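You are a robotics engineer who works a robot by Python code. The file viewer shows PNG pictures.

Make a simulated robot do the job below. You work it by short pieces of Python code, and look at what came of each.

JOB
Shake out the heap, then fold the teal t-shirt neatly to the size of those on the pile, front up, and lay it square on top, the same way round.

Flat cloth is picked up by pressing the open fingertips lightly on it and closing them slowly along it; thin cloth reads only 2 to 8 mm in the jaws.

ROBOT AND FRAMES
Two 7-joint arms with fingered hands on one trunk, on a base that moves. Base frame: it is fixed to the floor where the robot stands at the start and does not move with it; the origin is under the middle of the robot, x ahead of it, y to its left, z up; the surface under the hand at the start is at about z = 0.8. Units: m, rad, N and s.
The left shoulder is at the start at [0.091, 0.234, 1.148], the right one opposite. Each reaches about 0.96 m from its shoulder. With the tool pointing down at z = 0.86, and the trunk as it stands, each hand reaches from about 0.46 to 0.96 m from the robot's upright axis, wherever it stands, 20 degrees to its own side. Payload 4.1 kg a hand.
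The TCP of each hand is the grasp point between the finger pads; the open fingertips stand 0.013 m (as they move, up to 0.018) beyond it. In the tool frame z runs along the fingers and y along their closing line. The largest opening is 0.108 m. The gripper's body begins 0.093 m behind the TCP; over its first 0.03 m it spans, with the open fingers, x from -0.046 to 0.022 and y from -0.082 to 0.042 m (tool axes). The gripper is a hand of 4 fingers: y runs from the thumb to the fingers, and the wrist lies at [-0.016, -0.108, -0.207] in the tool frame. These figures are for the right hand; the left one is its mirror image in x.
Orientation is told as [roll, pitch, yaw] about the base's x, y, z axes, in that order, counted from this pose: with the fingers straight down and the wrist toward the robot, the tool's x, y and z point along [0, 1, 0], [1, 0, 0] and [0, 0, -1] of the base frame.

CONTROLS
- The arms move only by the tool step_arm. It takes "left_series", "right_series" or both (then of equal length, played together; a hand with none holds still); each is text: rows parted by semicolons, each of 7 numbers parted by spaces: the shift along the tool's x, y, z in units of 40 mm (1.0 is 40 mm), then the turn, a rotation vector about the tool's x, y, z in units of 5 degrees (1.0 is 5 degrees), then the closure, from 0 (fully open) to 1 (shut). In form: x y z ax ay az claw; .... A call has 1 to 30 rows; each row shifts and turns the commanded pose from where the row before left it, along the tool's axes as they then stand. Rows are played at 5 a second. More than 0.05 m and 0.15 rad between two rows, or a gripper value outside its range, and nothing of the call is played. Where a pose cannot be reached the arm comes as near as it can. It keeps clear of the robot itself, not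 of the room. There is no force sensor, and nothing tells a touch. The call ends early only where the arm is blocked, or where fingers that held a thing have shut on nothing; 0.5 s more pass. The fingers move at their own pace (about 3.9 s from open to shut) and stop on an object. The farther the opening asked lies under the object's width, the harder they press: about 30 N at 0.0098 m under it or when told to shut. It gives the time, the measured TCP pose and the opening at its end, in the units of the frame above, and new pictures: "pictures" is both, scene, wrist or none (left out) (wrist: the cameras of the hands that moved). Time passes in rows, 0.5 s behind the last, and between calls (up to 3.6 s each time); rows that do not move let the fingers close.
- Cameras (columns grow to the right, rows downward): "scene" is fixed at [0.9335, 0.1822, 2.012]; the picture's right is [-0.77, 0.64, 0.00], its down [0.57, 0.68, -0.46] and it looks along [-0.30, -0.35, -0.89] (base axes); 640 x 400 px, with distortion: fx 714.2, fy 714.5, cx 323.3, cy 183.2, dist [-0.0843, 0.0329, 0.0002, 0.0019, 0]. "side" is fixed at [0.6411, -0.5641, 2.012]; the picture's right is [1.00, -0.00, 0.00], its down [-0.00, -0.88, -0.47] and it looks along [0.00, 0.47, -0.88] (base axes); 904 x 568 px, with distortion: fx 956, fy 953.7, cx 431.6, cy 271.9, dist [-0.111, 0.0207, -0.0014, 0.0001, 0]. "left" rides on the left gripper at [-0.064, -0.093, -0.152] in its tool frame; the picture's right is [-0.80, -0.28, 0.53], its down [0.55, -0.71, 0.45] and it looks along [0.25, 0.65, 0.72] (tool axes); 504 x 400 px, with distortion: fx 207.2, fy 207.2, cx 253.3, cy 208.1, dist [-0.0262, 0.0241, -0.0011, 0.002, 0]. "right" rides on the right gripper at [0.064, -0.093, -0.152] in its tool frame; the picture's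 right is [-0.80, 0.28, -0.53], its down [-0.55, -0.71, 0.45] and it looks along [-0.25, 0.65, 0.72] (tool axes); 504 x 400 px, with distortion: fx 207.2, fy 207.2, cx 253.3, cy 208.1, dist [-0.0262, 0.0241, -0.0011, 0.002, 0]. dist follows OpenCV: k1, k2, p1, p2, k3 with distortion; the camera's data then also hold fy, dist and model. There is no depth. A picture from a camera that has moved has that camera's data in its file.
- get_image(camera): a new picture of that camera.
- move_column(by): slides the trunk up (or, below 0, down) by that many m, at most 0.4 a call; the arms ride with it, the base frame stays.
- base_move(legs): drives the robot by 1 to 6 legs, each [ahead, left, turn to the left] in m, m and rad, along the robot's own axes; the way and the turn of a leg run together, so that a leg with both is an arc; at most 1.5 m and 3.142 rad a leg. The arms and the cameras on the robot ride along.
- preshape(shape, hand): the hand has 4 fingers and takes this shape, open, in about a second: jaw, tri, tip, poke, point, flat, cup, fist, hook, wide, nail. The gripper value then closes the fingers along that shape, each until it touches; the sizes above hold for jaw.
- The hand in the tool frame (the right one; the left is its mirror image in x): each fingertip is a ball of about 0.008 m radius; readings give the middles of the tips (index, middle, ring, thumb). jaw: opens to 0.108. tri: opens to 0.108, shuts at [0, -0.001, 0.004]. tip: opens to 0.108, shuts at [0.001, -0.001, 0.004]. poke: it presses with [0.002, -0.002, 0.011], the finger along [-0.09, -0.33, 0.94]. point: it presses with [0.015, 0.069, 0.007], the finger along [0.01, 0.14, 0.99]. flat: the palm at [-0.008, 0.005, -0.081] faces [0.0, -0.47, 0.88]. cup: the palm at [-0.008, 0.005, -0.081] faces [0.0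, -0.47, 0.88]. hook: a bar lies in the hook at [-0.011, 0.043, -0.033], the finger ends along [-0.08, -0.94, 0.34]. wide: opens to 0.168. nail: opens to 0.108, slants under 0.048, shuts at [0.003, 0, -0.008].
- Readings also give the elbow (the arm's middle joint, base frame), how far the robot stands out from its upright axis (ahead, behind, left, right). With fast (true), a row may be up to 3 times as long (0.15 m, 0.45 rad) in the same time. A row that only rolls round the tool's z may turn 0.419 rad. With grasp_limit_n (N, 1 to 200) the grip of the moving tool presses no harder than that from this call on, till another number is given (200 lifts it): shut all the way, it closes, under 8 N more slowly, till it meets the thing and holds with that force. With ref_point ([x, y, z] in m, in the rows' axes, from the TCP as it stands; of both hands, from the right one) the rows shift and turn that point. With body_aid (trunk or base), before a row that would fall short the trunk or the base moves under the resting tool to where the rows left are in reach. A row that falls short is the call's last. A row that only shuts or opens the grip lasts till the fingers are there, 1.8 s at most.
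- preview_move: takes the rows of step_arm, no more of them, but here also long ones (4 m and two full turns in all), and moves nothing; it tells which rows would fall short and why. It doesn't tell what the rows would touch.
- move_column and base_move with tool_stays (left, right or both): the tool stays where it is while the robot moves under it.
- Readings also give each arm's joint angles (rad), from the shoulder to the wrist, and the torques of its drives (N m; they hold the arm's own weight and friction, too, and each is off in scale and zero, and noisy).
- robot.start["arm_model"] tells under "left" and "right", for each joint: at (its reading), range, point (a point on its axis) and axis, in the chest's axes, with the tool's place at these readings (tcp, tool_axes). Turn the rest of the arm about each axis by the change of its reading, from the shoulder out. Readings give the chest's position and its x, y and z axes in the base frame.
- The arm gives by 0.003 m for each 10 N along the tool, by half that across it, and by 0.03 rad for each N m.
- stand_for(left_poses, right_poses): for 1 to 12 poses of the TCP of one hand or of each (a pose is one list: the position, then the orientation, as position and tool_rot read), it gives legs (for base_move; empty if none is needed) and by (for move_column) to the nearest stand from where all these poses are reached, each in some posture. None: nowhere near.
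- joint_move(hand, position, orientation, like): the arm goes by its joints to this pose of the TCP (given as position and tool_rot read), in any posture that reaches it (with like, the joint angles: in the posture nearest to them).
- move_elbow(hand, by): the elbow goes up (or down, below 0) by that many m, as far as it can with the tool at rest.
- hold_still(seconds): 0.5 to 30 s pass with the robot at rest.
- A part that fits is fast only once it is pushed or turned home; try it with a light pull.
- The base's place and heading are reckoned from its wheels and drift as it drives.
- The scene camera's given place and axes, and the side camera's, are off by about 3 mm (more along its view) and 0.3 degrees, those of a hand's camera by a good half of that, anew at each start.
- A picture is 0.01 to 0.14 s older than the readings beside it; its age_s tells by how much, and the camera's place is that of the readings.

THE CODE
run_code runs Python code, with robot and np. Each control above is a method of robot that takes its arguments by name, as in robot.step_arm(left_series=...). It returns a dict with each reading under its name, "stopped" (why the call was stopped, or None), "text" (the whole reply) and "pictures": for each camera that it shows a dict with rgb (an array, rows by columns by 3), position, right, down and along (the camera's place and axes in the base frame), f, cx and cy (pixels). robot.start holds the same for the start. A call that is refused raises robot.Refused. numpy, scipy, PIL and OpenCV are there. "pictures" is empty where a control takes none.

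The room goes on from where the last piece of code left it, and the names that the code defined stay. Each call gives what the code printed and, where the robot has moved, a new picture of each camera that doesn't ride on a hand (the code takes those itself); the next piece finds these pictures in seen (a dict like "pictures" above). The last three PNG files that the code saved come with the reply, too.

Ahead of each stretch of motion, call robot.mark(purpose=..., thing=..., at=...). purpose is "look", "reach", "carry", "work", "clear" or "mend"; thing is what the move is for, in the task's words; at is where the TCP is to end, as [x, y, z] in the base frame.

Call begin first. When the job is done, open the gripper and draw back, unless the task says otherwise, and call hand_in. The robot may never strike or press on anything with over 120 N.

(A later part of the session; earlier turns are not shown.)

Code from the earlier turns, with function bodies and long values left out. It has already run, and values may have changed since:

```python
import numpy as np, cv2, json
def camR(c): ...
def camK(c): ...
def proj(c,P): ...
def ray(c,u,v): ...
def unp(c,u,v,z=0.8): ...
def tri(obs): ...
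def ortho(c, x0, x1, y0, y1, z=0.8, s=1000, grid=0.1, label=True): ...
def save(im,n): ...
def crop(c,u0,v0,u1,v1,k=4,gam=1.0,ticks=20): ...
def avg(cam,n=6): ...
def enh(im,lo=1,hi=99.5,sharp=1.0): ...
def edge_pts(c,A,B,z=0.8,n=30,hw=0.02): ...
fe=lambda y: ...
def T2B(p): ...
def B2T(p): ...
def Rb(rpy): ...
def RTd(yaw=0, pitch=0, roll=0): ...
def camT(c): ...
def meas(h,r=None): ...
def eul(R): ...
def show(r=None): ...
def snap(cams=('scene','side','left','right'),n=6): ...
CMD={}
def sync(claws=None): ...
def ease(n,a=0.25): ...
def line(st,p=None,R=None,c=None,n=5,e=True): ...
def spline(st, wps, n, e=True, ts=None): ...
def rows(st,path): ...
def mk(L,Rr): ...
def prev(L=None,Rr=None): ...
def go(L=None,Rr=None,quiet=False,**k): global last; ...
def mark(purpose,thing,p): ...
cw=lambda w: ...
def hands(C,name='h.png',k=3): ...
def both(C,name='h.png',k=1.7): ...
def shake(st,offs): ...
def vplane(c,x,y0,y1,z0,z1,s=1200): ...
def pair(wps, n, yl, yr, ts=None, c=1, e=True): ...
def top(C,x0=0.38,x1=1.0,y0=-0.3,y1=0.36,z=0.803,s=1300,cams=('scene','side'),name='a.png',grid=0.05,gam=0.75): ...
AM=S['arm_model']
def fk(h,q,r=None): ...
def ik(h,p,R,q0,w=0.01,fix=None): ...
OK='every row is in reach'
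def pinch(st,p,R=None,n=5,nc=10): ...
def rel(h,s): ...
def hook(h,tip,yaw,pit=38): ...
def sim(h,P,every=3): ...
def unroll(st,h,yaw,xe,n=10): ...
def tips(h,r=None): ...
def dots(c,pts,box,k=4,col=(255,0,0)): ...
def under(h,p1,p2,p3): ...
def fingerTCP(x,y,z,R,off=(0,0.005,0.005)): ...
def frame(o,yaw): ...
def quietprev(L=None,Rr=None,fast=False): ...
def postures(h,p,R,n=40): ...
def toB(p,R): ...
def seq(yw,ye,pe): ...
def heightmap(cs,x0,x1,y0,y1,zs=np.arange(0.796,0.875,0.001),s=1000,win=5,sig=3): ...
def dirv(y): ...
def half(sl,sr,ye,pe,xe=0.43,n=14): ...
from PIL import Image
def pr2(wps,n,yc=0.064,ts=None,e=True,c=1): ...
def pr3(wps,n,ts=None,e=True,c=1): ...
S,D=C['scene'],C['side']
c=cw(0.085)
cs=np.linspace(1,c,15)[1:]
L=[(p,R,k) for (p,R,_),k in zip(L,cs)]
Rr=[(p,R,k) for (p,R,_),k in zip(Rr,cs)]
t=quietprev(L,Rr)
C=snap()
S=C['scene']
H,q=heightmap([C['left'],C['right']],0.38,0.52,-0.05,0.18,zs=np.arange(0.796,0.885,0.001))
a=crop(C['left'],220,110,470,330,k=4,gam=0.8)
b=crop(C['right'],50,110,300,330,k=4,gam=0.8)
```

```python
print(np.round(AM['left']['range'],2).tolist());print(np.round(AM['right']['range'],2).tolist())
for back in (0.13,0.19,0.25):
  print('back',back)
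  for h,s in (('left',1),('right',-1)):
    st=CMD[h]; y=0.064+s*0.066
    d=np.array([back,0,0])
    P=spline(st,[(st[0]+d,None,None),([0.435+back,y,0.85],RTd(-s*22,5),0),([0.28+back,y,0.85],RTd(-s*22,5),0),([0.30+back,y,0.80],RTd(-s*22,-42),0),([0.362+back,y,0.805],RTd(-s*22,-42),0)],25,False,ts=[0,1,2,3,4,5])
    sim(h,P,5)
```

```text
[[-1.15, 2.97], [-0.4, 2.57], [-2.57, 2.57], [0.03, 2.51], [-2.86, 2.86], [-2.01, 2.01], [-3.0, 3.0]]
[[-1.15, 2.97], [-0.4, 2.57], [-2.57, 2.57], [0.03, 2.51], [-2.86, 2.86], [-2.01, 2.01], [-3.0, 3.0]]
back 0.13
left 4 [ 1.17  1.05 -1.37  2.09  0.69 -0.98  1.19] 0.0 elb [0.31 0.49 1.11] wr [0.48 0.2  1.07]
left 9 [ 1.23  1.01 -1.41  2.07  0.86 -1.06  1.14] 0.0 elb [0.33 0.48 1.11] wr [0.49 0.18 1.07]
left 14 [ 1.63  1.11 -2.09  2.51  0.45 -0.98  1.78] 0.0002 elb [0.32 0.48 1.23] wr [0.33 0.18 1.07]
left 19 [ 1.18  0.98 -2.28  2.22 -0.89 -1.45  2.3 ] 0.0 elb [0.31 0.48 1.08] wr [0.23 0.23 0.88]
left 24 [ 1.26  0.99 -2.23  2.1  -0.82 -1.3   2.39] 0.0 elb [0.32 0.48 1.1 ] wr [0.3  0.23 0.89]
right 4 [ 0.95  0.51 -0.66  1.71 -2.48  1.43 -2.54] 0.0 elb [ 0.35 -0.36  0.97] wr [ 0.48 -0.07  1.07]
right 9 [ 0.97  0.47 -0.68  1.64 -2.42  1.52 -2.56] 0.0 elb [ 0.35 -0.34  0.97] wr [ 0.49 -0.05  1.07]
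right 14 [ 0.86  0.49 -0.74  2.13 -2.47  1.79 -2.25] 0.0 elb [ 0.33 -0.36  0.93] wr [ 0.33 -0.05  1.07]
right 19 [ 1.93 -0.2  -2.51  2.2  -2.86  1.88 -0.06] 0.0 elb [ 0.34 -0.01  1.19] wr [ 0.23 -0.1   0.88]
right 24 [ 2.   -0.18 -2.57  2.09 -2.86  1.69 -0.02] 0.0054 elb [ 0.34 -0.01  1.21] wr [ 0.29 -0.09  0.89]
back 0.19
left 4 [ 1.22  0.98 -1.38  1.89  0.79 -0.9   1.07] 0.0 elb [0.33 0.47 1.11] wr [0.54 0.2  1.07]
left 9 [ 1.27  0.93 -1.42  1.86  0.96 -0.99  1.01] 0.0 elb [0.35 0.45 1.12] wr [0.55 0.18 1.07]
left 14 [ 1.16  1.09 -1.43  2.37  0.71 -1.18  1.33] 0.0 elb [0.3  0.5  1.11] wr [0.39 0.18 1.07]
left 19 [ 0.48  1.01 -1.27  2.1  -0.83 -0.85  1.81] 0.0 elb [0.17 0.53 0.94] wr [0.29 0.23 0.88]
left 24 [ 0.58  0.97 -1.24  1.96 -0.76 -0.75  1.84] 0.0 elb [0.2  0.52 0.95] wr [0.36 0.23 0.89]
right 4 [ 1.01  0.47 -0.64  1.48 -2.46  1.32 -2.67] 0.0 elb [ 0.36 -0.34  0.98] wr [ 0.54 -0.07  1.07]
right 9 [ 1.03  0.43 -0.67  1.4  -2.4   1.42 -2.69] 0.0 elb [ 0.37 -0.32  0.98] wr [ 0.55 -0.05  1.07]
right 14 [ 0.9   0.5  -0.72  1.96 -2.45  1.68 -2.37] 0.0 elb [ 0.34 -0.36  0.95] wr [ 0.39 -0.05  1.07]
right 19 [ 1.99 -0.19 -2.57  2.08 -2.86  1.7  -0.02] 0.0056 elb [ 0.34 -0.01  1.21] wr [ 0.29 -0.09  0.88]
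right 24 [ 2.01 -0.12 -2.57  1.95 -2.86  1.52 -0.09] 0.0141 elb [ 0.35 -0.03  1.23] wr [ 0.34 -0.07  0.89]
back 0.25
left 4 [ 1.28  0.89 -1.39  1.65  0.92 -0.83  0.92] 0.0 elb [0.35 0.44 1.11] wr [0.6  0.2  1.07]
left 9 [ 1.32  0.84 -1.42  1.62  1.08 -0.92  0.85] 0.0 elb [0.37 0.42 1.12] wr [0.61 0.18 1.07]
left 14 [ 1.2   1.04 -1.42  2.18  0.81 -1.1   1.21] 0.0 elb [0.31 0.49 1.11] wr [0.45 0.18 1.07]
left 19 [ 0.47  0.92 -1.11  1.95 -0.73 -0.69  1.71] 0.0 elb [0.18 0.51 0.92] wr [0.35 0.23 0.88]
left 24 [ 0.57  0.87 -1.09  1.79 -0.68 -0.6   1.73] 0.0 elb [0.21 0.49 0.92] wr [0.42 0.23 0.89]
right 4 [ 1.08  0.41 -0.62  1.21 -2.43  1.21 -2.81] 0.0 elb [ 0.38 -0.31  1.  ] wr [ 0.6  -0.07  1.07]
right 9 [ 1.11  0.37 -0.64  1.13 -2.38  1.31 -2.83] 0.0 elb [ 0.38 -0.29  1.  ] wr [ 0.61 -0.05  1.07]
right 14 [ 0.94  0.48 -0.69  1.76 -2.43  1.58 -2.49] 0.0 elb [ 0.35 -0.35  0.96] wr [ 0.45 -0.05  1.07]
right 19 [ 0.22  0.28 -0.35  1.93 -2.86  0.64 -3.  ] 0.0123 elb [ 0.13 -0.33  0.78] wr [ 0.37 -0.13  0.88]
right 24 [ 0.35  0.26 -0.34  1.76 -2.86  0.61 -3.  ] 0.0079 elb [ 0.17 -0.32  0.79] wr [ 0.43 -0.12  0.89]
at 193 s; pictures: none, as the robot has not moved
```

```python
last=robot.base_move(legs=[[-0.19,0,0]],tool_stays='both'); show(); sync()
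print(last['text'][:300])
print(tips('left').round(3),tips('right').round(3))
```

```text
t 198.0 stopped None
left [0.4519 0.14   0.872 ] ypr [-22.   -3.9  -0.1] w 0.0874 elb [0.13 0.47 1.11] q [ 1.22  1.   -1.37  1.91  0.79 -0.91  1.06] tau [22.68, 10.36, 9.42, -0.21, -1.36, 0.51, 0.04]
right [ 0.4525 -0.0087  0.8728] ypr [22.2 -4.2 -0.2] w 0.085 elb [ 0.17 -0.34  0.98] q [ 1.01  0.48 -0.65  1.51 -2.46  1.33 -2.65] tau [33.07, 5.37, 6.92, 5.9, 0.18, -0.67, 0.06]
base [-0.2575 -0.0082] -0.31 chest z 1.1304
t: 198.0
left_position: [0.5771, -0.1468, 0.872]
left_tool_rot: [-0.002, -0.068, -0.572]
left_grip_width: 0.0874
left_shape: jaw
left_fingertips: [[-0.0094, 0.0502, 0.0043], [0.009, 0.0503, 0.0036], [0.028, 0.0514, 0.0002], [0.006, -0.0507, 0.0031]]
left_joint angles: [1.218, 0.995, -1.368, 1.906, 0
[[0.495 0.112 0.871]
 [0.502 0.129 0.872]
 [0.51  0.147 0.875]
 [0.407 0.164 0.865]] [[ 0.496  0.019  0.872]
 [ 0.502  0.003  0.872]
 [ 0.51  -0.016  0.877]
 [ 0.408 -0.032  0.866]]
at 198 s; pictures: scene, side
```

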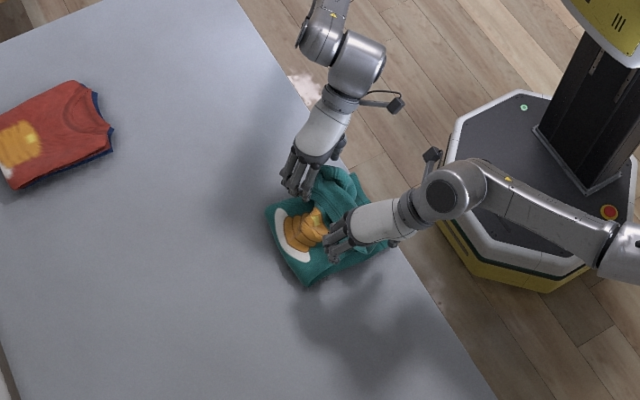

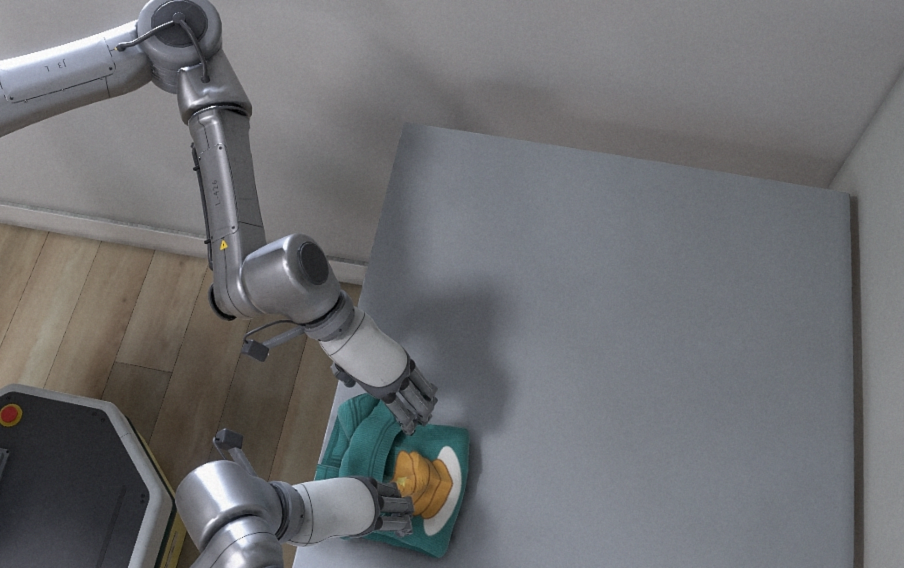

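```python
mark('work','teal t-shirt (brush the doubled collar open)',[0.30,0.064,0.855])
L,Rr=pr3([(0.447,0.868,20,6,0,0.135,-0.005),(0.444,0.851,20,10,0,0.134,-0.004),(0.42,0.852,20,10,0,0.134,-0.004),(0.39,0.861,20,10,0,0.134,-0.004)],16,ts=[0,1.2,2.2,3.2,4.2],c=0)
t=quietprev(L,Rr);print(t)
if OK in t:
    go(L,Rr)
C=snap(); both(C); top(C,0.30,0.62,-0.10,0.22,0.84,2400)
print(tips('left').round(3),tips('right').round(3))
```

```text
every row is in reach
t 201.7 stopped None
left [0.3899 0.1339 0.8606] ypr [-20.    9.8   0.1] w 0.1054 elb [0.14 0.46 1.13] q [ 1.3   0.98 -1.41  2.    1.02 -1.1   1.08] tau [21.26, 8.68, 8.9, -0.2, -1.46, 0.24, -0.01]
right [ 0.3896 -0.0043  0.8604] ypr [19.9  9.7 -0.1] w 0.1044 elb [ 0.18 -0.33  1.  ] q [ 1.08  0.48 -0.75  1.52 -2.31  1.53 -2.53] tau [34.04, 4.21, 7.13, 4.64, 0.49, -0.37, -0.01]
base [-0.2574 -0.0082] -0.31 chest z 1.1299
 err left [-0.1 -0.1 -0.4] [ 0.  -0.2  0. ]; err right [-0.4 -0.3 -0.6] [ 0.  -0.3 -0.1];
["left joints allow a turn about the tool's z of: [3.491, -0.698]", "right joints allow a turn about the tool's z of: [1.222, -0.349]"]
[[0.444 0.105 0.846]
 [0.45  0.121 0.846]
 [0.457 0.139 0.849]
 [0.335 0.162 0.869]] [[ 0.443  0.025  0.846]
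 [ 0.449  0.007  0.846]
 [ 0.457 -0.009  0.849]
 [ 0.336 -0.032  0.869]]
at 202 s; pictures: scene, side, h.png, a.png
```

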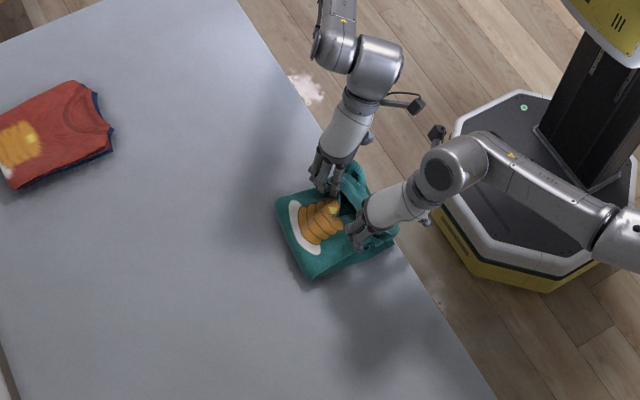

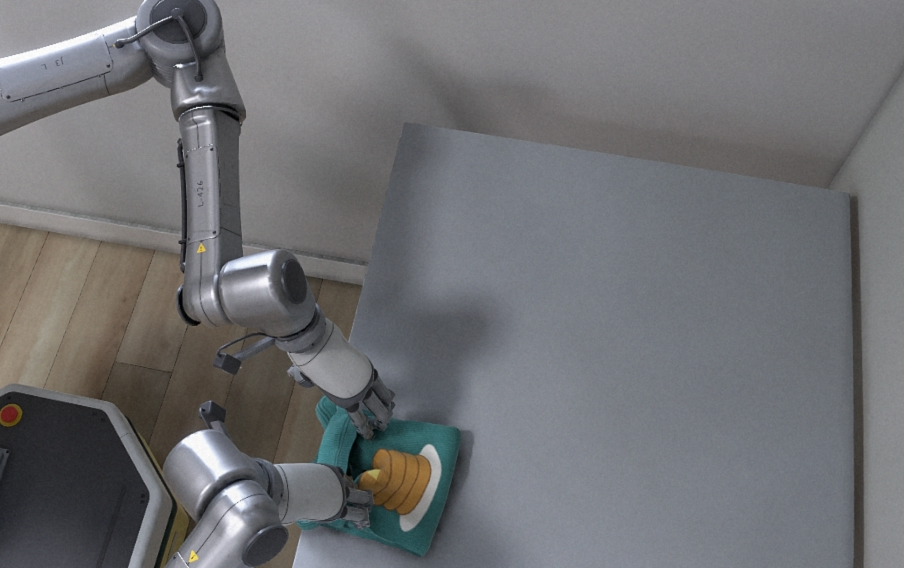

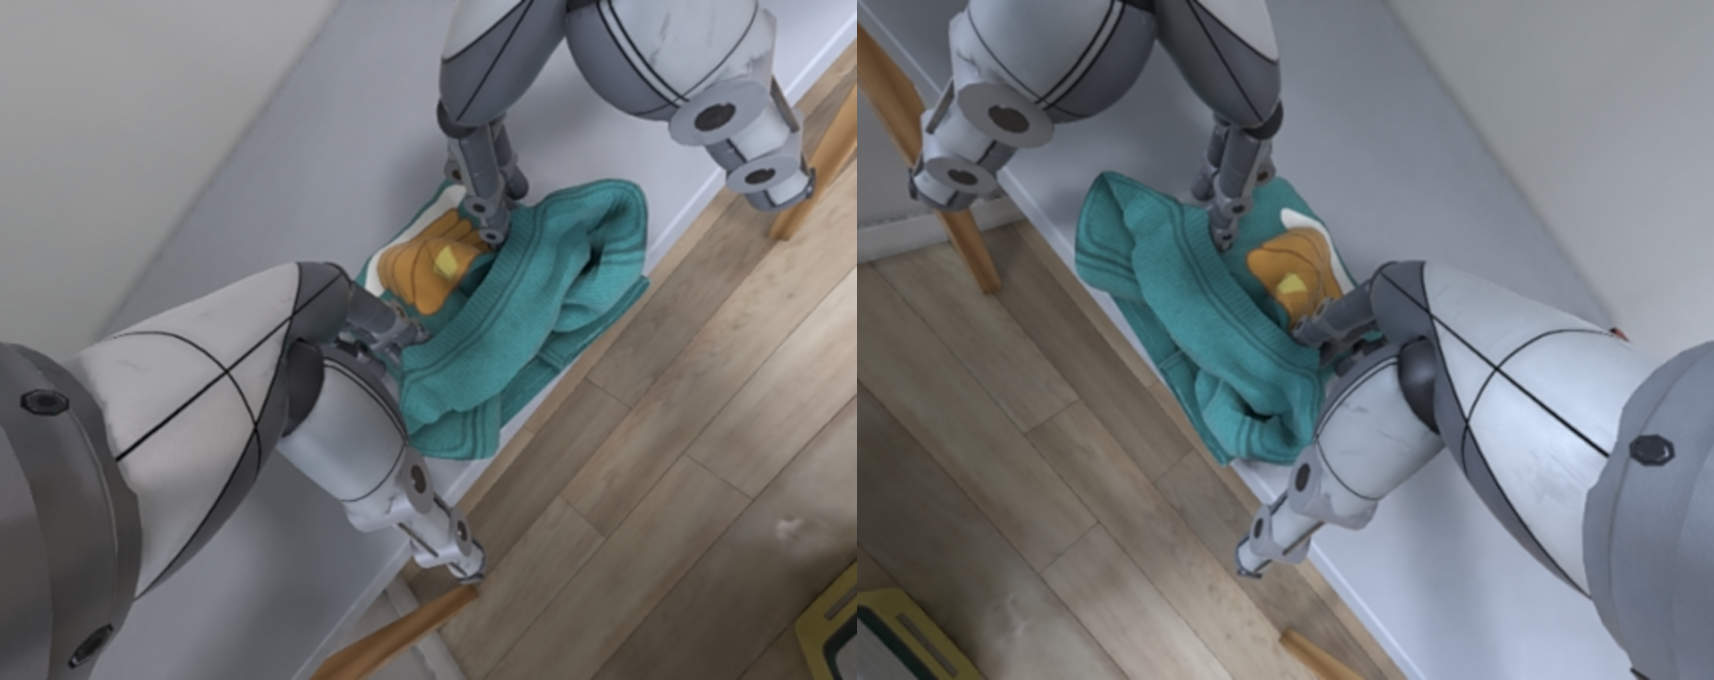

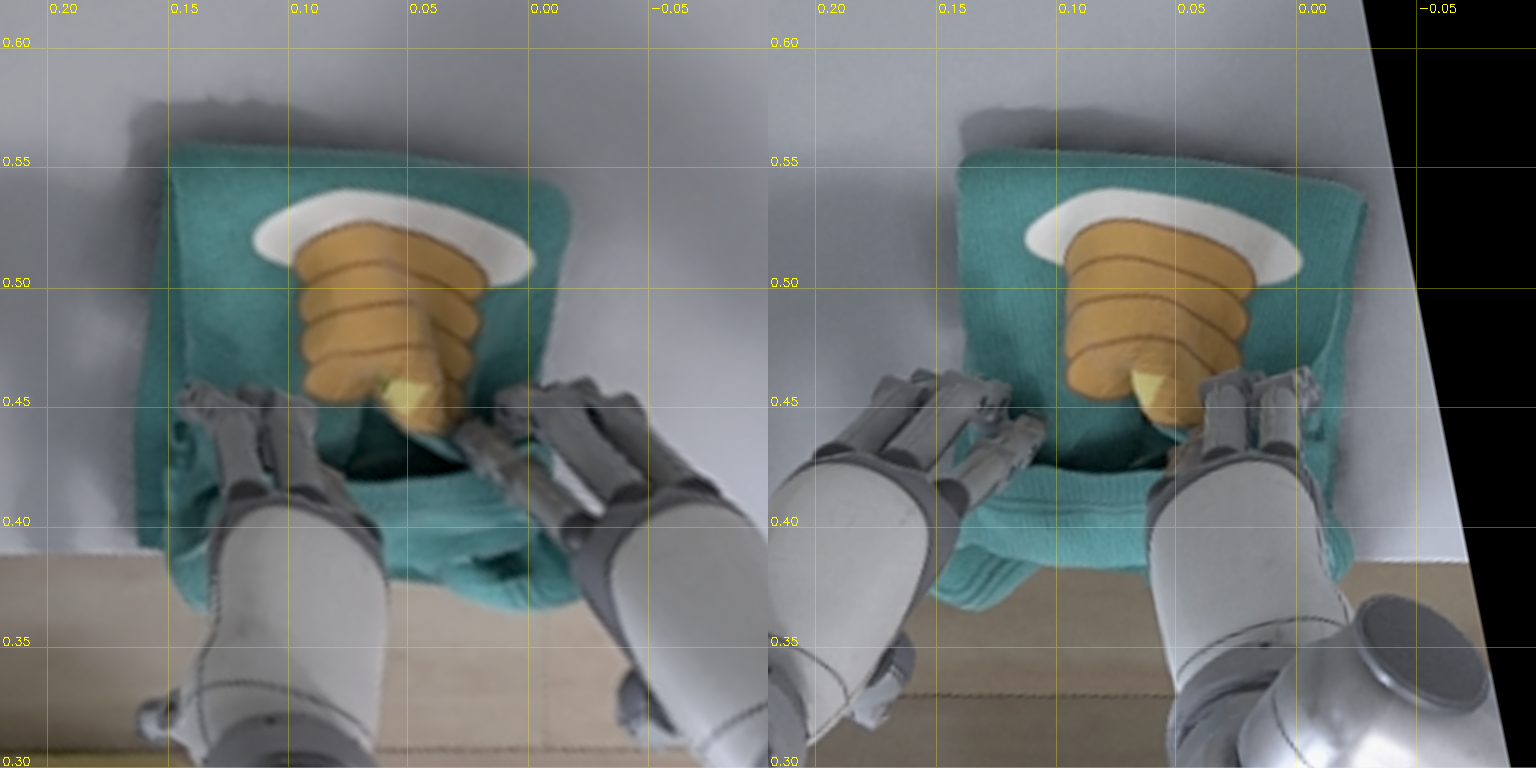

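```python
a=crop(C['left'],200,90,400,290,k=5,gam=0.8); b=crop(C['right'],110,90,310,290,k=5,gam=0.8)
Image.fromarray(np.hstack([np.array(a),np.array(b)]).astype(np.uint8)).save('h.png')
H,q=heightmap([C['left'],C['right']],0.36,0.48,-0.04,0.17,zs=np.arange(0.796,0.89,0.001))
print('y',np.round(0.17-np.arange(5,210,10)/1000,3))
for i in range(3,120,6): print(round(0.48-i/1000,3),np.where(q[i,5::10]>0.55,((H[i,5::10]-0.801)*1000).round(),-9).astype(int))
a=crop(C['scene'],270,150,410,290,k=6,gam=0.7); b=crop(C['side'],290,385,470,565,k=5,gam=0.7)
a=np.array(a);b=np.array(b);hh=min(a.shape[0],b.shape[0])
Image.fromarray(np.hstack([a[:hh],b[:hh]]).astype(np.uint8)).save('a.png')
```

```text
y [ 0.165  0.155  0.145  0.135  0.125  0.115  0.105  0.095  0.085  0.075  0.065  0.055  0.045  0.035  0.025  0.015  0.005 -0.005 -0.015 -0.025 -0.035]
0.477 [56 -9 -9 -9 63 64 -9 35 35 15 51 18 20 88  6 -9 -9 -9 -9 -9 53]
0.471 [57 -9 -9 -9 -9 -9 -9 38 36 23 -5 50 28 -9 -9 -9 -9 24 -9 -9 54]
0.465 [-9 -9 -9 41 -9 -9 -9 38 36 35 -2 51 51 -9 -9 -9 -9 45 23 -9 58]
0.459 [-9 -9 -9 43 -9 -9 -9 -9 38 15 31 43 50  3 22 -9 -9 47 29 -9 40]
0.453 [-9 -9 35 45 47 -9 -9 -9 39 18 32 29 51 16 27 -9 86 50 38 -9 39]
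0.447 [-9 -9 -1 86 87 -9 -9 -9 43 30 37 35 35 30 32 -9 87 87 -9 -9 46]
0.441 [-9 -9 -9 -9 27 76 -9 46 49 31 11 31 42 42 43 77 -9 88 -9 -9 34]
0.435 [39 -9 -9 -9 -9 78 62 51 42 41 14 40 43 43 54 79 -9 -9 -9 -9 39]
0.429 [46 -9 -9 -9 -9 62 62 52 58 27 26 40 49 42 43 81 54 60 -9 -9 44]
0.423 [51 -9 -9 59 60 60 63 60 50 31 28 39 34 43 44 53 57 61 32 18 48]
0.417 [56 -9 53 53 61 59 61 60 51 36 35 38 38 42 44 53 57 61 35 20 52]
0.411 [59 74 58 56 53 58 60 60 57 41 41 43 42 43 46  2 47 60 39 23 55]
0.405 [-9 71 48 52 39 58 62 62 59  1  1  2 40 39 41 19 53 60 38 62 59]
0.399 [-9 80 50 50 40 39 25 12 12 14 10 11 39 40 41 30 32 44 43 81 -9]
0.393 [-9 81 65 50 38 35 36 36 36 26 11 12 11 29 29 37 35 52 48 -9 -9]
0.387 [-9 -9 65 51 32 27 -3 -2  0 34 39 12 10 28 29 41 -5 58 51 -9 -9]
0.381 [-5 -9 -9 36 32 11 10  2  0 -2 11 12 10 10 38  7 -5 47 44 45 -5]
0.375 [13 15 38 35 11 13 14 11  7  7 10  6  8 10 13 16 -5  8  7  4 21]
0.369 [11 27 36 33 14 17 25 21 18 15 11 10  6  5 -1 33 -3  8 17 15 14]
0.363 [ 1 29 34 34 -5 -2 31 27 24 24 24  6  5  5  5 15 10  6 -3 -5 -5]
at 202 s; pictures: h.png, a.png
```

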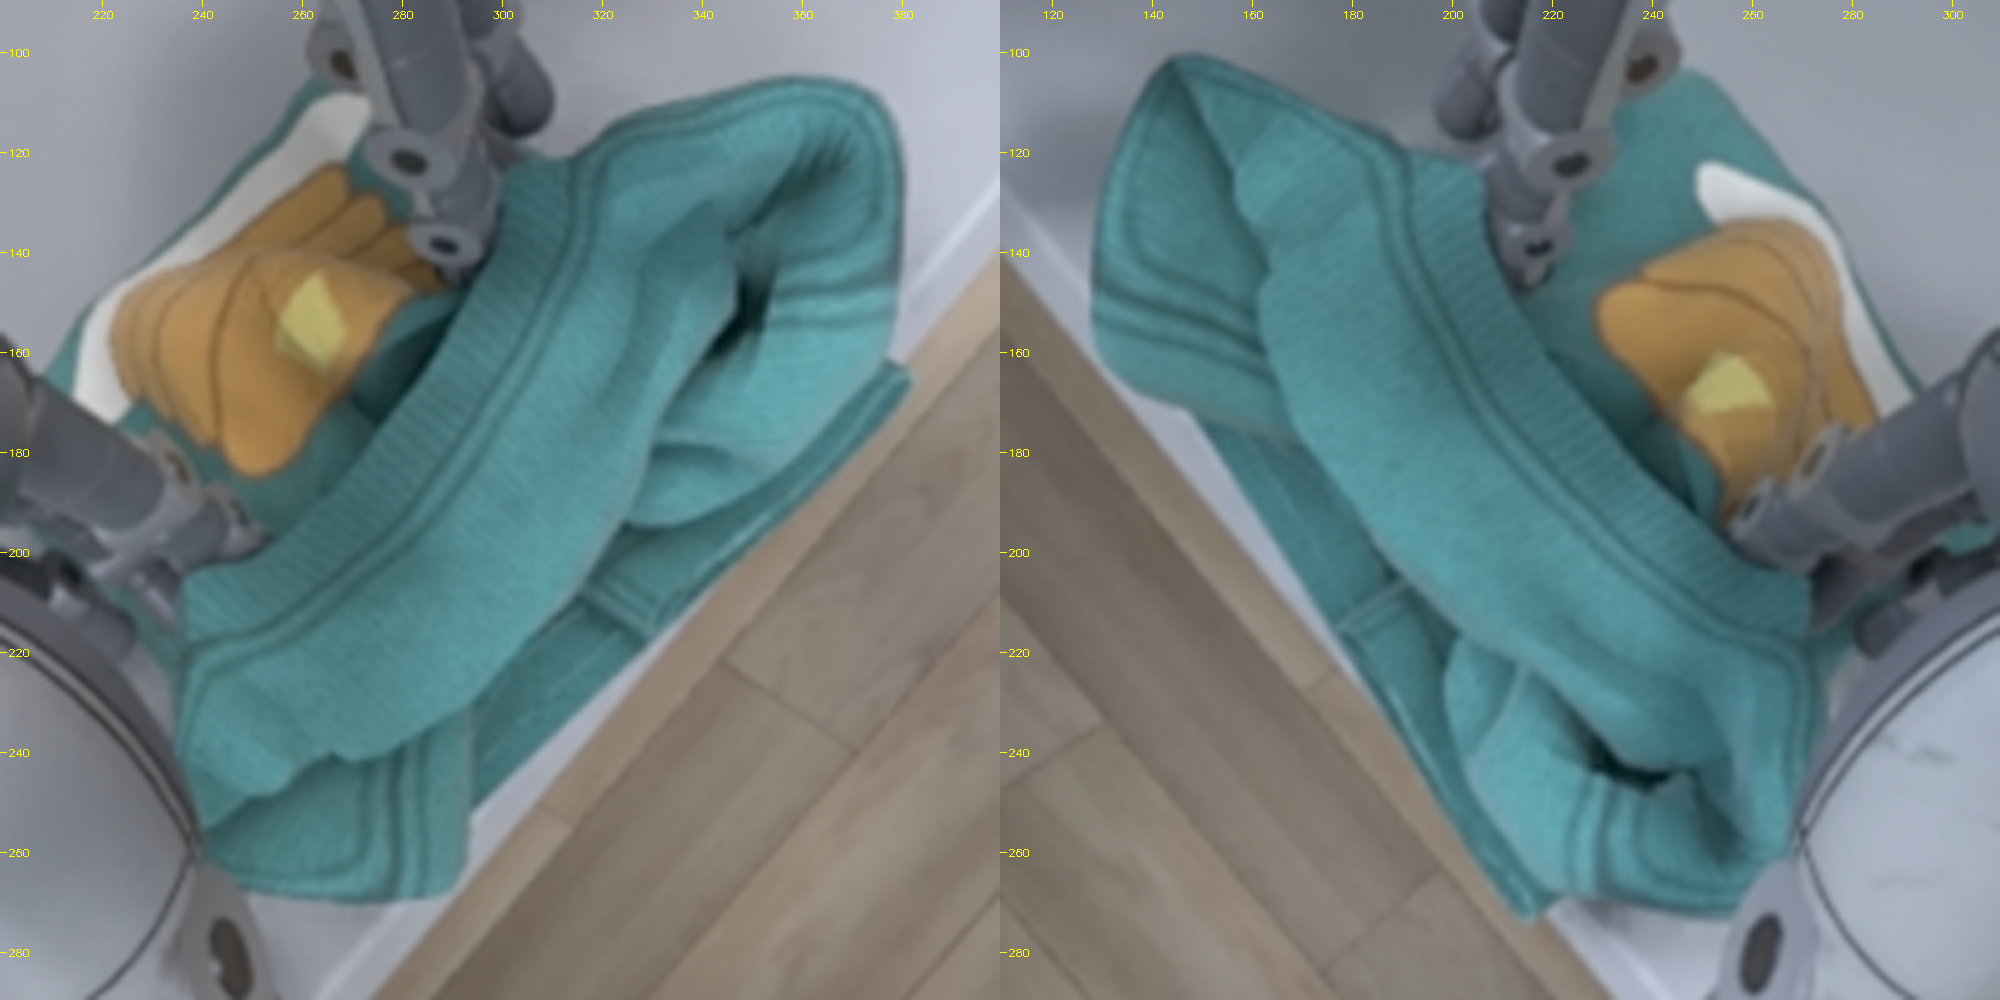

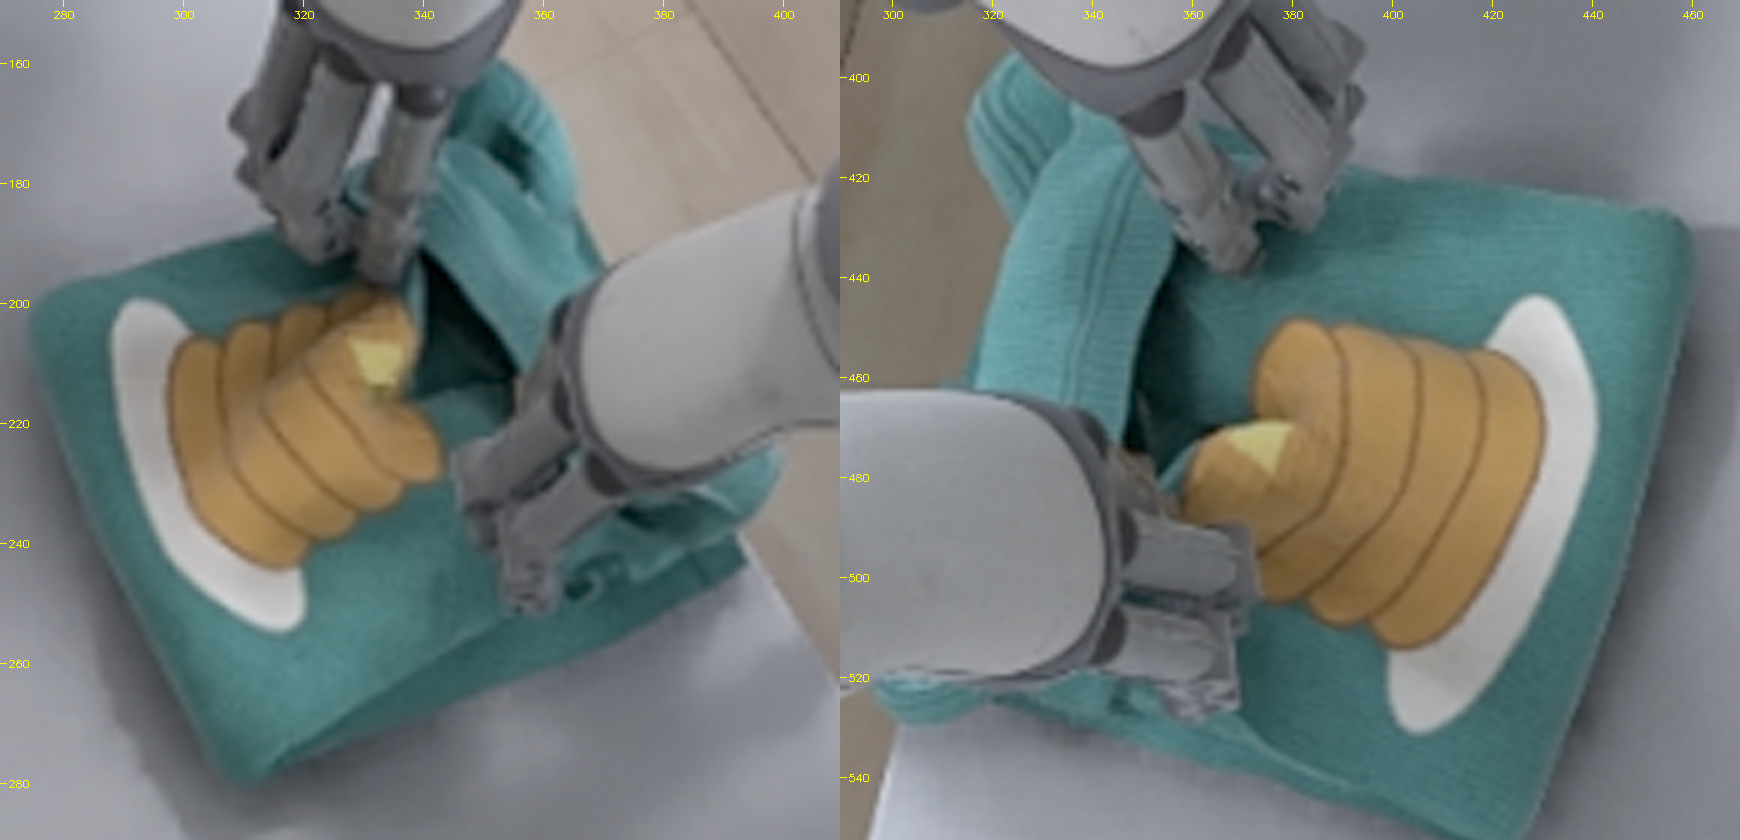

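```python
def fpath(h,wps,n,ts,ws):
    # path of the finger pair's tip point; ws: opening per row
    p0,R_,c0=CMD[h]; w0=last[h+'_grip_width']
    f0=p0+R_@np.array([0,w0/2+0.008,0.004])
    P=spline((f0,R_,0),[(p,R,0) for p,R in wps],n,False,ts)
    out=[]
    wl=np.r_[w0,ws[:-1]]
    for (f,R,_),w,wa in zip(P,ws,wl):
        wa=max(0.5*(w+wa),0.002)
        out.append((f-R@np.array([0,wa/2+0.008,0.004]),R,float(np.clip(cw(w),0,1))))
    return out
n=26
ws=np.maximum(0.105-0.0046*(np.arange(n)+1),0)
PP={}
for h,s,y in (('left',1,0.113),('right',-1,0.017)):
    PP[h]=fpath(h,[([0.440,y,0.848],RTd(-s*14,28,-s*14)),([0.424,y,0.853],RTd(-s*10,36,-s*20)),([0.416,y,0.860],RTd(-s*10,34,-s*20)),([0.416,y,0.861],RTd(-s*10,32,-s*20))],n,[0,7,13,19,26],ws)
t=quietprev(PP['left'],PP['right']);print(t); print(PP['left'][-1][0],PP['right'][-1][0])
sim('left',PP['left'],5);sim('right',PP['right'],5)
```

```text
every row is in reach
[0.41068267 0.11532677 0.86895689] [0.41068267 0.01467323 0.86895689]
left 4 [ 1.34  0.91 -1.34  1.77  1.42 -1.16  0.98] 0.0 elb [0.16 0.44 1.14] wr [0.39 0.18 1.1 ]
left 9 [ 1.35  0.86 -1.3   1.61  1.63 -1.23  0.95] 0.0 elb [0.17 0.42 1.13] wr [0.43 0.19 1.09]
left 14 [ 1.34  0.85 -1.28  1.57  1.69 -1.25  0.98] 0.0 elb [0.17 0.42 1.13] wr [0.44 0.2  1.09]
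left 19 [ 1.33  0.85 -1.28  1.57  1.67 -1.23  0.98] 0.0 elb [0.17 0.42 1.13] wr [0.44 0.2  1.09]
left 24 [ 1.33  0.85 -1.28  1.57  1.65 -1.2   0.98] 0.0 elb [0.17 0.42 1.13] wr [0.43 0.2  1.09]
left 25 [ 1.33  0.85 -1.28  1.58  1.64 -1.2   0.99] 0.0 elb [0.17 0.42 1.13] wr [0.43 0.2  1.09]
right 4 [ 1.12  0.4  -0.66  1.23 -2.15  1.6  -2.55] 0.0 elb [ 0.19 -0.3   1.01] wr [ 0.39 -0.05  1.1 ]
right 9 [ 1.14  0.36 -0.6   1.06 -2.07  1.65 -2.52] 0.0 elb [ 0.19 -0.28  1.01] wr [ 0.43 -0.06  1.09]
right 14 [ 1.13  0.35 -0.58  1.02 -2.05  1.67 -2.47] 0.0 elb [ 0.19 -0.28  1.01] wr [ 0.44 -0.07  1.09]
right 19 [ 1.13  0.35 -0.58  1.03 -2.06  1.64 -2.48] 0.0 elb [ 0.19 -0.28  1.01] wr [ 0.43 -0.07  1.09]
right 24 [ 1.12  0.35 -0.58  1.03 -2.07  1.62 -2.48] 0.0 elb [ 0.19 -0.28  1.01] wr [ 0.43 -0.07  1.09]
right 25 [ 1.12  0.35 -0.58  1.03 -2.07  1.62 -2.48] 0.0 elb [ 0.19 -0.28  1.01] wr [ 0.43 -0.07  1.09]
at 202 s; pictures: scene, side
```

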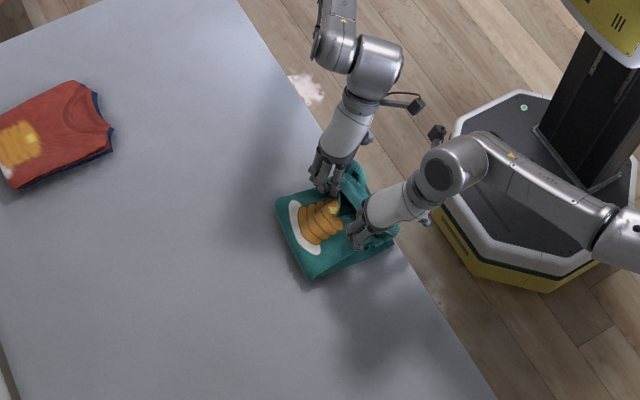

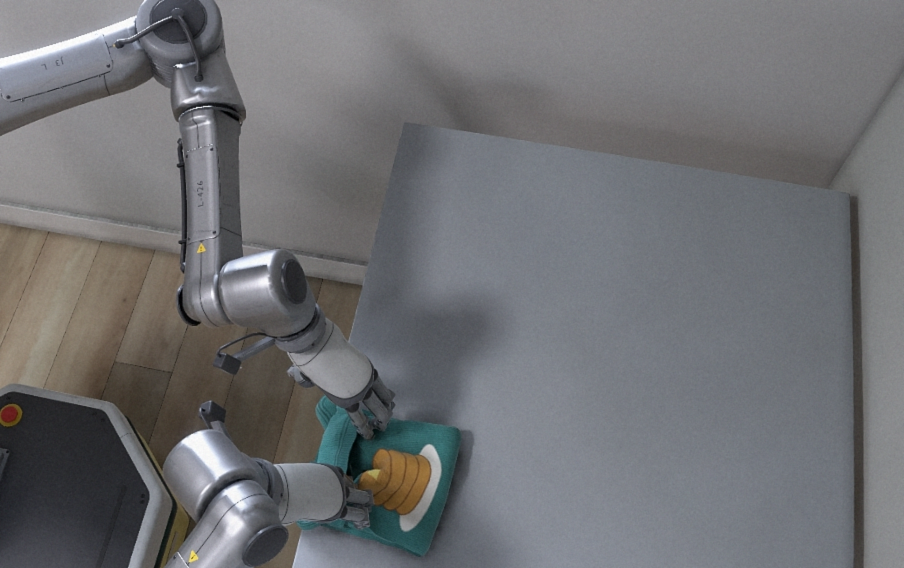

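```python
mark('mend','teal t-shirt (take the collar by its edge)',[0.411,0.065,0.869])
go(PP['left'][:17],PP['right'][:17])
C=snap(); both(C)
print(tips('left').round(3),tips('right').round(3))
```

```text
t 206.0 stopped None
left [0.4015 0.117  0.8743] ypr [-10.2  35.  -20.1] w 0.0281 elb [0.17 0.42 1.14] q [ 1.35  0.87 -1.3   1.59  1.7  -1.23  0.99] tau [23.85, 9.98, 8.96, -0.86, -0.96, 0.39, 0.07]
right [0.4014 0.0126 0.8742] ypr [ 9.8 34.9 19.9] w 0.0293 elb [ 0.19 -0.29  1.01] q [ 1.13  0.35 -0.58  1.05 -2.05  1.67 -2.45] tau [36.67, 5.27, 5.6, 6.22, 0.77, -0.23, -0.14]
base [-0.2574 -0.0082] -0.31 chest z 1.1306
 err left [ 0.2 -0.2 -0. ] [-0.   0.4 -0.1]; err right [ 0.  -0.2 -0.1] [-0.1  0.2 -0.2];
["left joints allow a turn about the tool's z of: [1.745, -0.873]", "right joints allow a turn about the tool's z of: [1.222, -0.524]"]
[[0.416 0.104 0.862]
 [0.417 0.122 0.856]
 [0.418 0.141 0.854]
 [0.383 0.121 0.884]] [[ 0.415  0.024  0.862]
 [ 0.417  0.007  0.856]
 [ 0.418 -0.011  0.854]
 [ 0.386  0.01   0.882]]
at 207 s; pictures: scene, side, h.png
```

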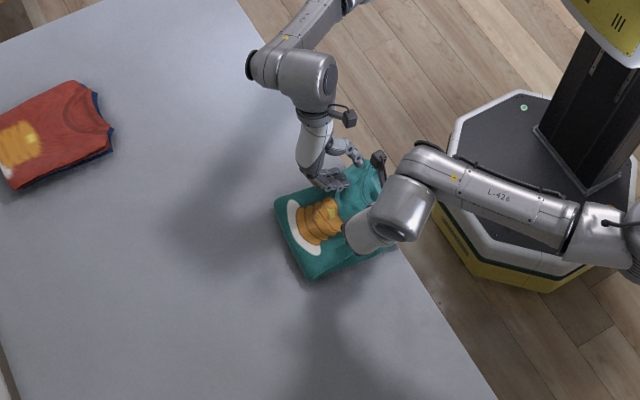

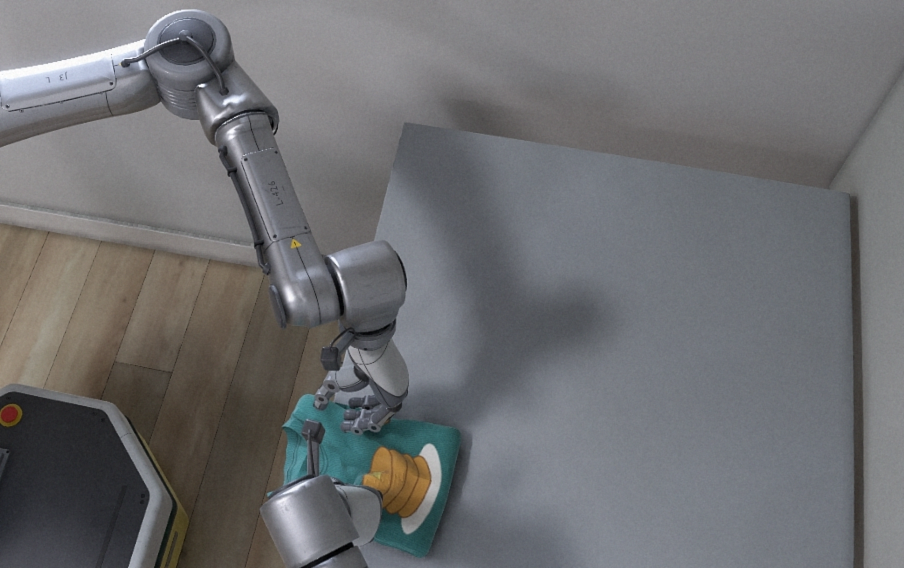

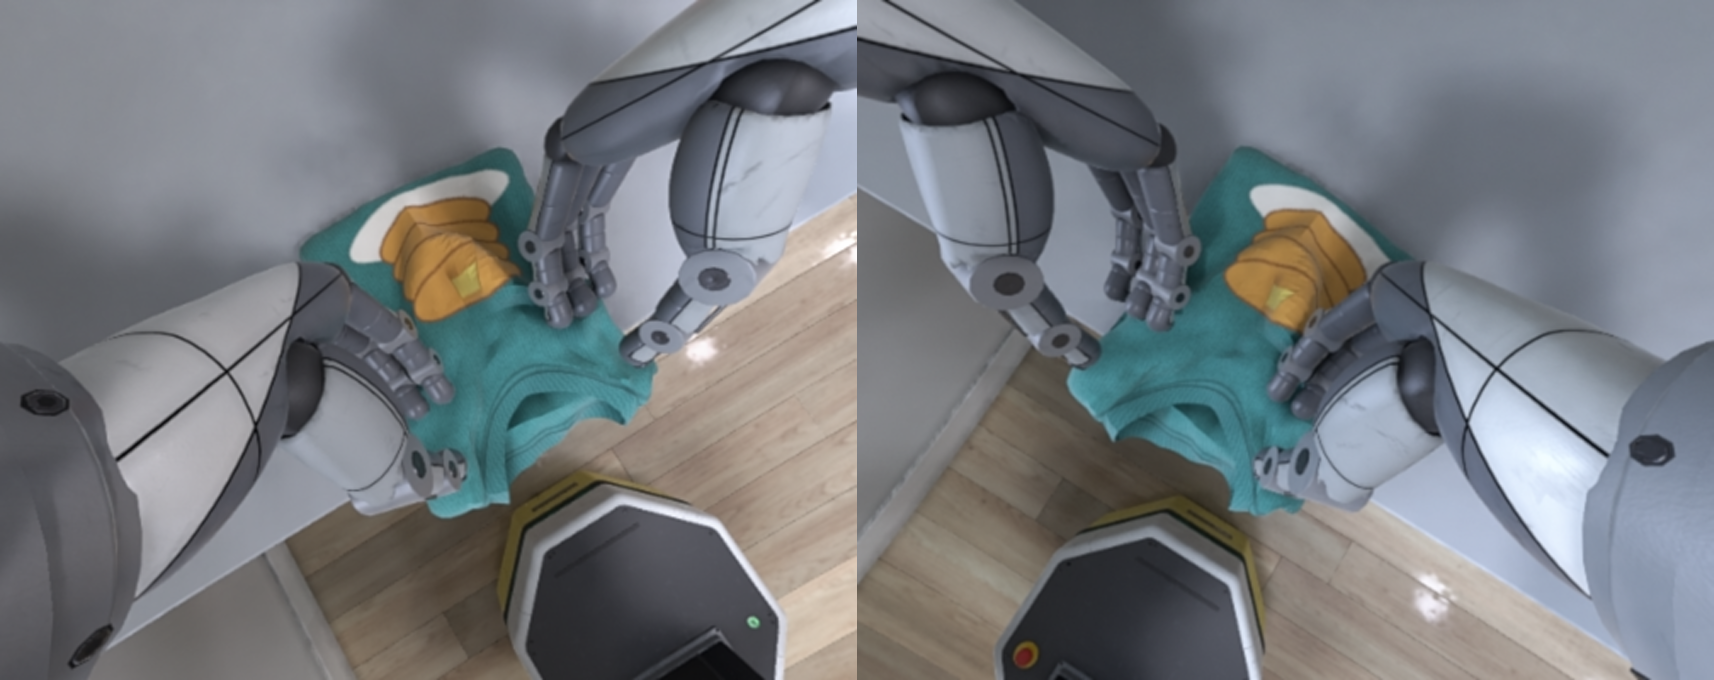

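```python
top(C,0.27,0.59,-0.10,0.22,0.83,2400)
a=crop(C['left'],160,70,410,320,k=4,gam=0.8); b=crop(C['right'],100,70,350,320,k=4,gam=0.8)
Image.fromarray(np.hstack([np.array(a),np.array(b)]).astype(np.uint8)).save('h.png')
H,q=heightmap([C['left'],C['right']],0.29,0.57,-0.04,0.17,zs=np.arange(0.77,0.88,0.001))
print('y    ',np.round(0.17-np.arange(5,210,10)/1000,3))
for i in range(5,280,10): print(round(0.57-i/1000,3),np.where(q[i,5::10]>0.5,((H[i,5::10]-0.801)*1000).round(),-99).astype(int))
Lc,Rc=C['left'],C['right']
for nm,a,b in [('tipL',(299,295),(152,258)),('tipR',(366,249),(220,301)),('neckfront',(310,231),(186,242)),('shL',(256,302),(124,224)),('shR',(384,219),(260,300)),('butter',(275,165),(247,176)),('cornL',(177,146),(228,88)),('cornR',(297,88),(325,152))]:
    P,r=tri([(Lc,*a),(Rc,*b)]);print(nm,P.round(3),r)
```

```text
y     [ 0.165  0.155  0.145  0.135  0.125  0.115  0.105  0.095  0.085  0.075  0.065  0.055  0.045  0.035  0.025  0.015  0.005 -0.005 -0.015 -0.025 -0.035]
0.565 [24 30 20  6 29 28 24 22 25  8 23 19 10 13 15 15 10  4  4 66 18]
0.555 [ 51  25  15  12  47  44  48  42  20  16  28  27  23  22  19  27  21  16 -99  45  28]
0.545 [ 45  41 -99  23  61  63  25  25  23  22  43  38  36  34  33  30  25  31  59  61 -99]
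0.535 [ 66  60 -99 -99  78  28  26  25  25  26  57  36  38  38  34  33  38  55  78  35  23]
0.525 [ 17 -99 -99 -99 -99  30  29  27  26  28  78  36  36  33  31  38  56 -99 -99 -99  31]
0.515 [-21 -99 -99 -99 -99  32  33  28  27  31  38  35  31  31  30  31 -99 -99 -99 -99 -99]
0.505 [-99 -99 -99 -99  -2 -99  30  27  28  36  40  39 -99  30  27 -99 -99 -13 -99 -99  -5]
0.495 [-99 -99 -31 -99 -99 -99  29  29  31  38  42  45  42  35  30   8   5 -99 -26 -99  -8]
0.485 [-99  -9   3 -23 -99 -99 -99  32  35  39  42  43  46 -99  25 -99 -99 -31 -30 -11 -99]
0.475 [-99 -99 -99  50 -28 -99 -99  35  36  37  38  46  48  47 -31  22  18 -24  33 -99 -99]
0.465 [-99 -99 -99 -99 -99 -99 -99  36  35  32  32  30  49  50   7  -2 -13 -99 -99 -99 -99]
0.455 [-31 -99 -99  73   2 -28 -99   6  34  32  31  46  49  49 -99 -99   6 -99 -99 -99 -99]
0.445 [ 48  70  73  61 -99  75 -99  63  34  53  27  47  49  53  74  75 -99 -99 -99  73  29]
0.435 [ 33  65  78 -99 -99  69  67  64  32  29  35  34  36  43  71  69  61 -99  78  71  77]
0.425 [ 39  60  74  74  56  60  63 -99  27  26  26  32  37  57  63  62 -99  78  76 -99 -99]
0.415 [ 27  71  72   4  53  55  60  63  27  24  27  33  35  58  60  58   5  78  74 -99 -99]
0.405 [ 50  69  21 -99   6 -99 -99  29  27  22  25  30  33  50 -99   8   4   2 -99  71  53]
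0.395 [-99 -99 -99  -1  23  26  28  28  24  21  25  27  30  34  35  35  37 -99 -99 -99 -99]
0.385 [-99 -99 -99 -99   6  26  28  19  18  19  20  19  26  34  36  33 -99 -99   0 -99   0]
0.375 [-99 -99  16 -99 -99  24 -99  18  17  17  18  21  26  33  35 -99 -21  56 -18 -99 -99]
0.365 [-99  26 -15 -99 -99  23  19  18  16  15  19  19  23  28  31 -99  -3 -99  78  15   2]
0.355 [ 14  16 -23 -99 -99  22  20  18  15   8  -6   2  -2  -4   2 -99  34  36  34  19  53]
0.345 [ 15  14  13  18  22  21  20  19  10  12 -99 -99 -31 -99 -99  29 -99  65  33  27  18]
0.335 [ 35  11   8  11  15   9  16  17   1  46 -99 -99 -99 -99 -99 -99 -99 -30  25  24  22]
0.325 [  2   0  -5   6   7   5   9   8  16  18  22 -99 -99 -99 -99 -99 -99 -99   8   0  18]
0.315 [-15 -26 -19 -12 -15 -99  11 -17  -2  -2  -3 -11 -99 -99 -99  76  76 -99  -2 -13 -25]
0.305 [ 78 -99 -31 -20 -99 -99  -2 -31 -19 -24 -27 -99 -10 -99 -23 -99  59  62 -30 -31 -99]
0.295 [  1  10  78  62 -99 -99 -20 -22 -31 -23 -99  18 -25 -99 -24 -99  53  54 -99 -99 -99]
tipL [0.324 0.106 0.803] [0.0012 0.0012]
tipR [0.327 0.008 0.807] [0.001 0.001]
neckfront [0.384 0.066 0.874] [0.0064 0.0064]
shL [0.345 0.153 0.813] [0.0002 0.0002]
shR [ 0.348 -0.033  0.802] [0.0023 0.0023]
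butter [0.465 0.054 0.841] [0.0007 0.0007]
cornL [0.558 0.14  0.811] [0.001 0.001]
cornR [ 0.519 -0.002  0.864] [0.0015 0.0015]
at 207 s; pictures: a.png, h.png
```

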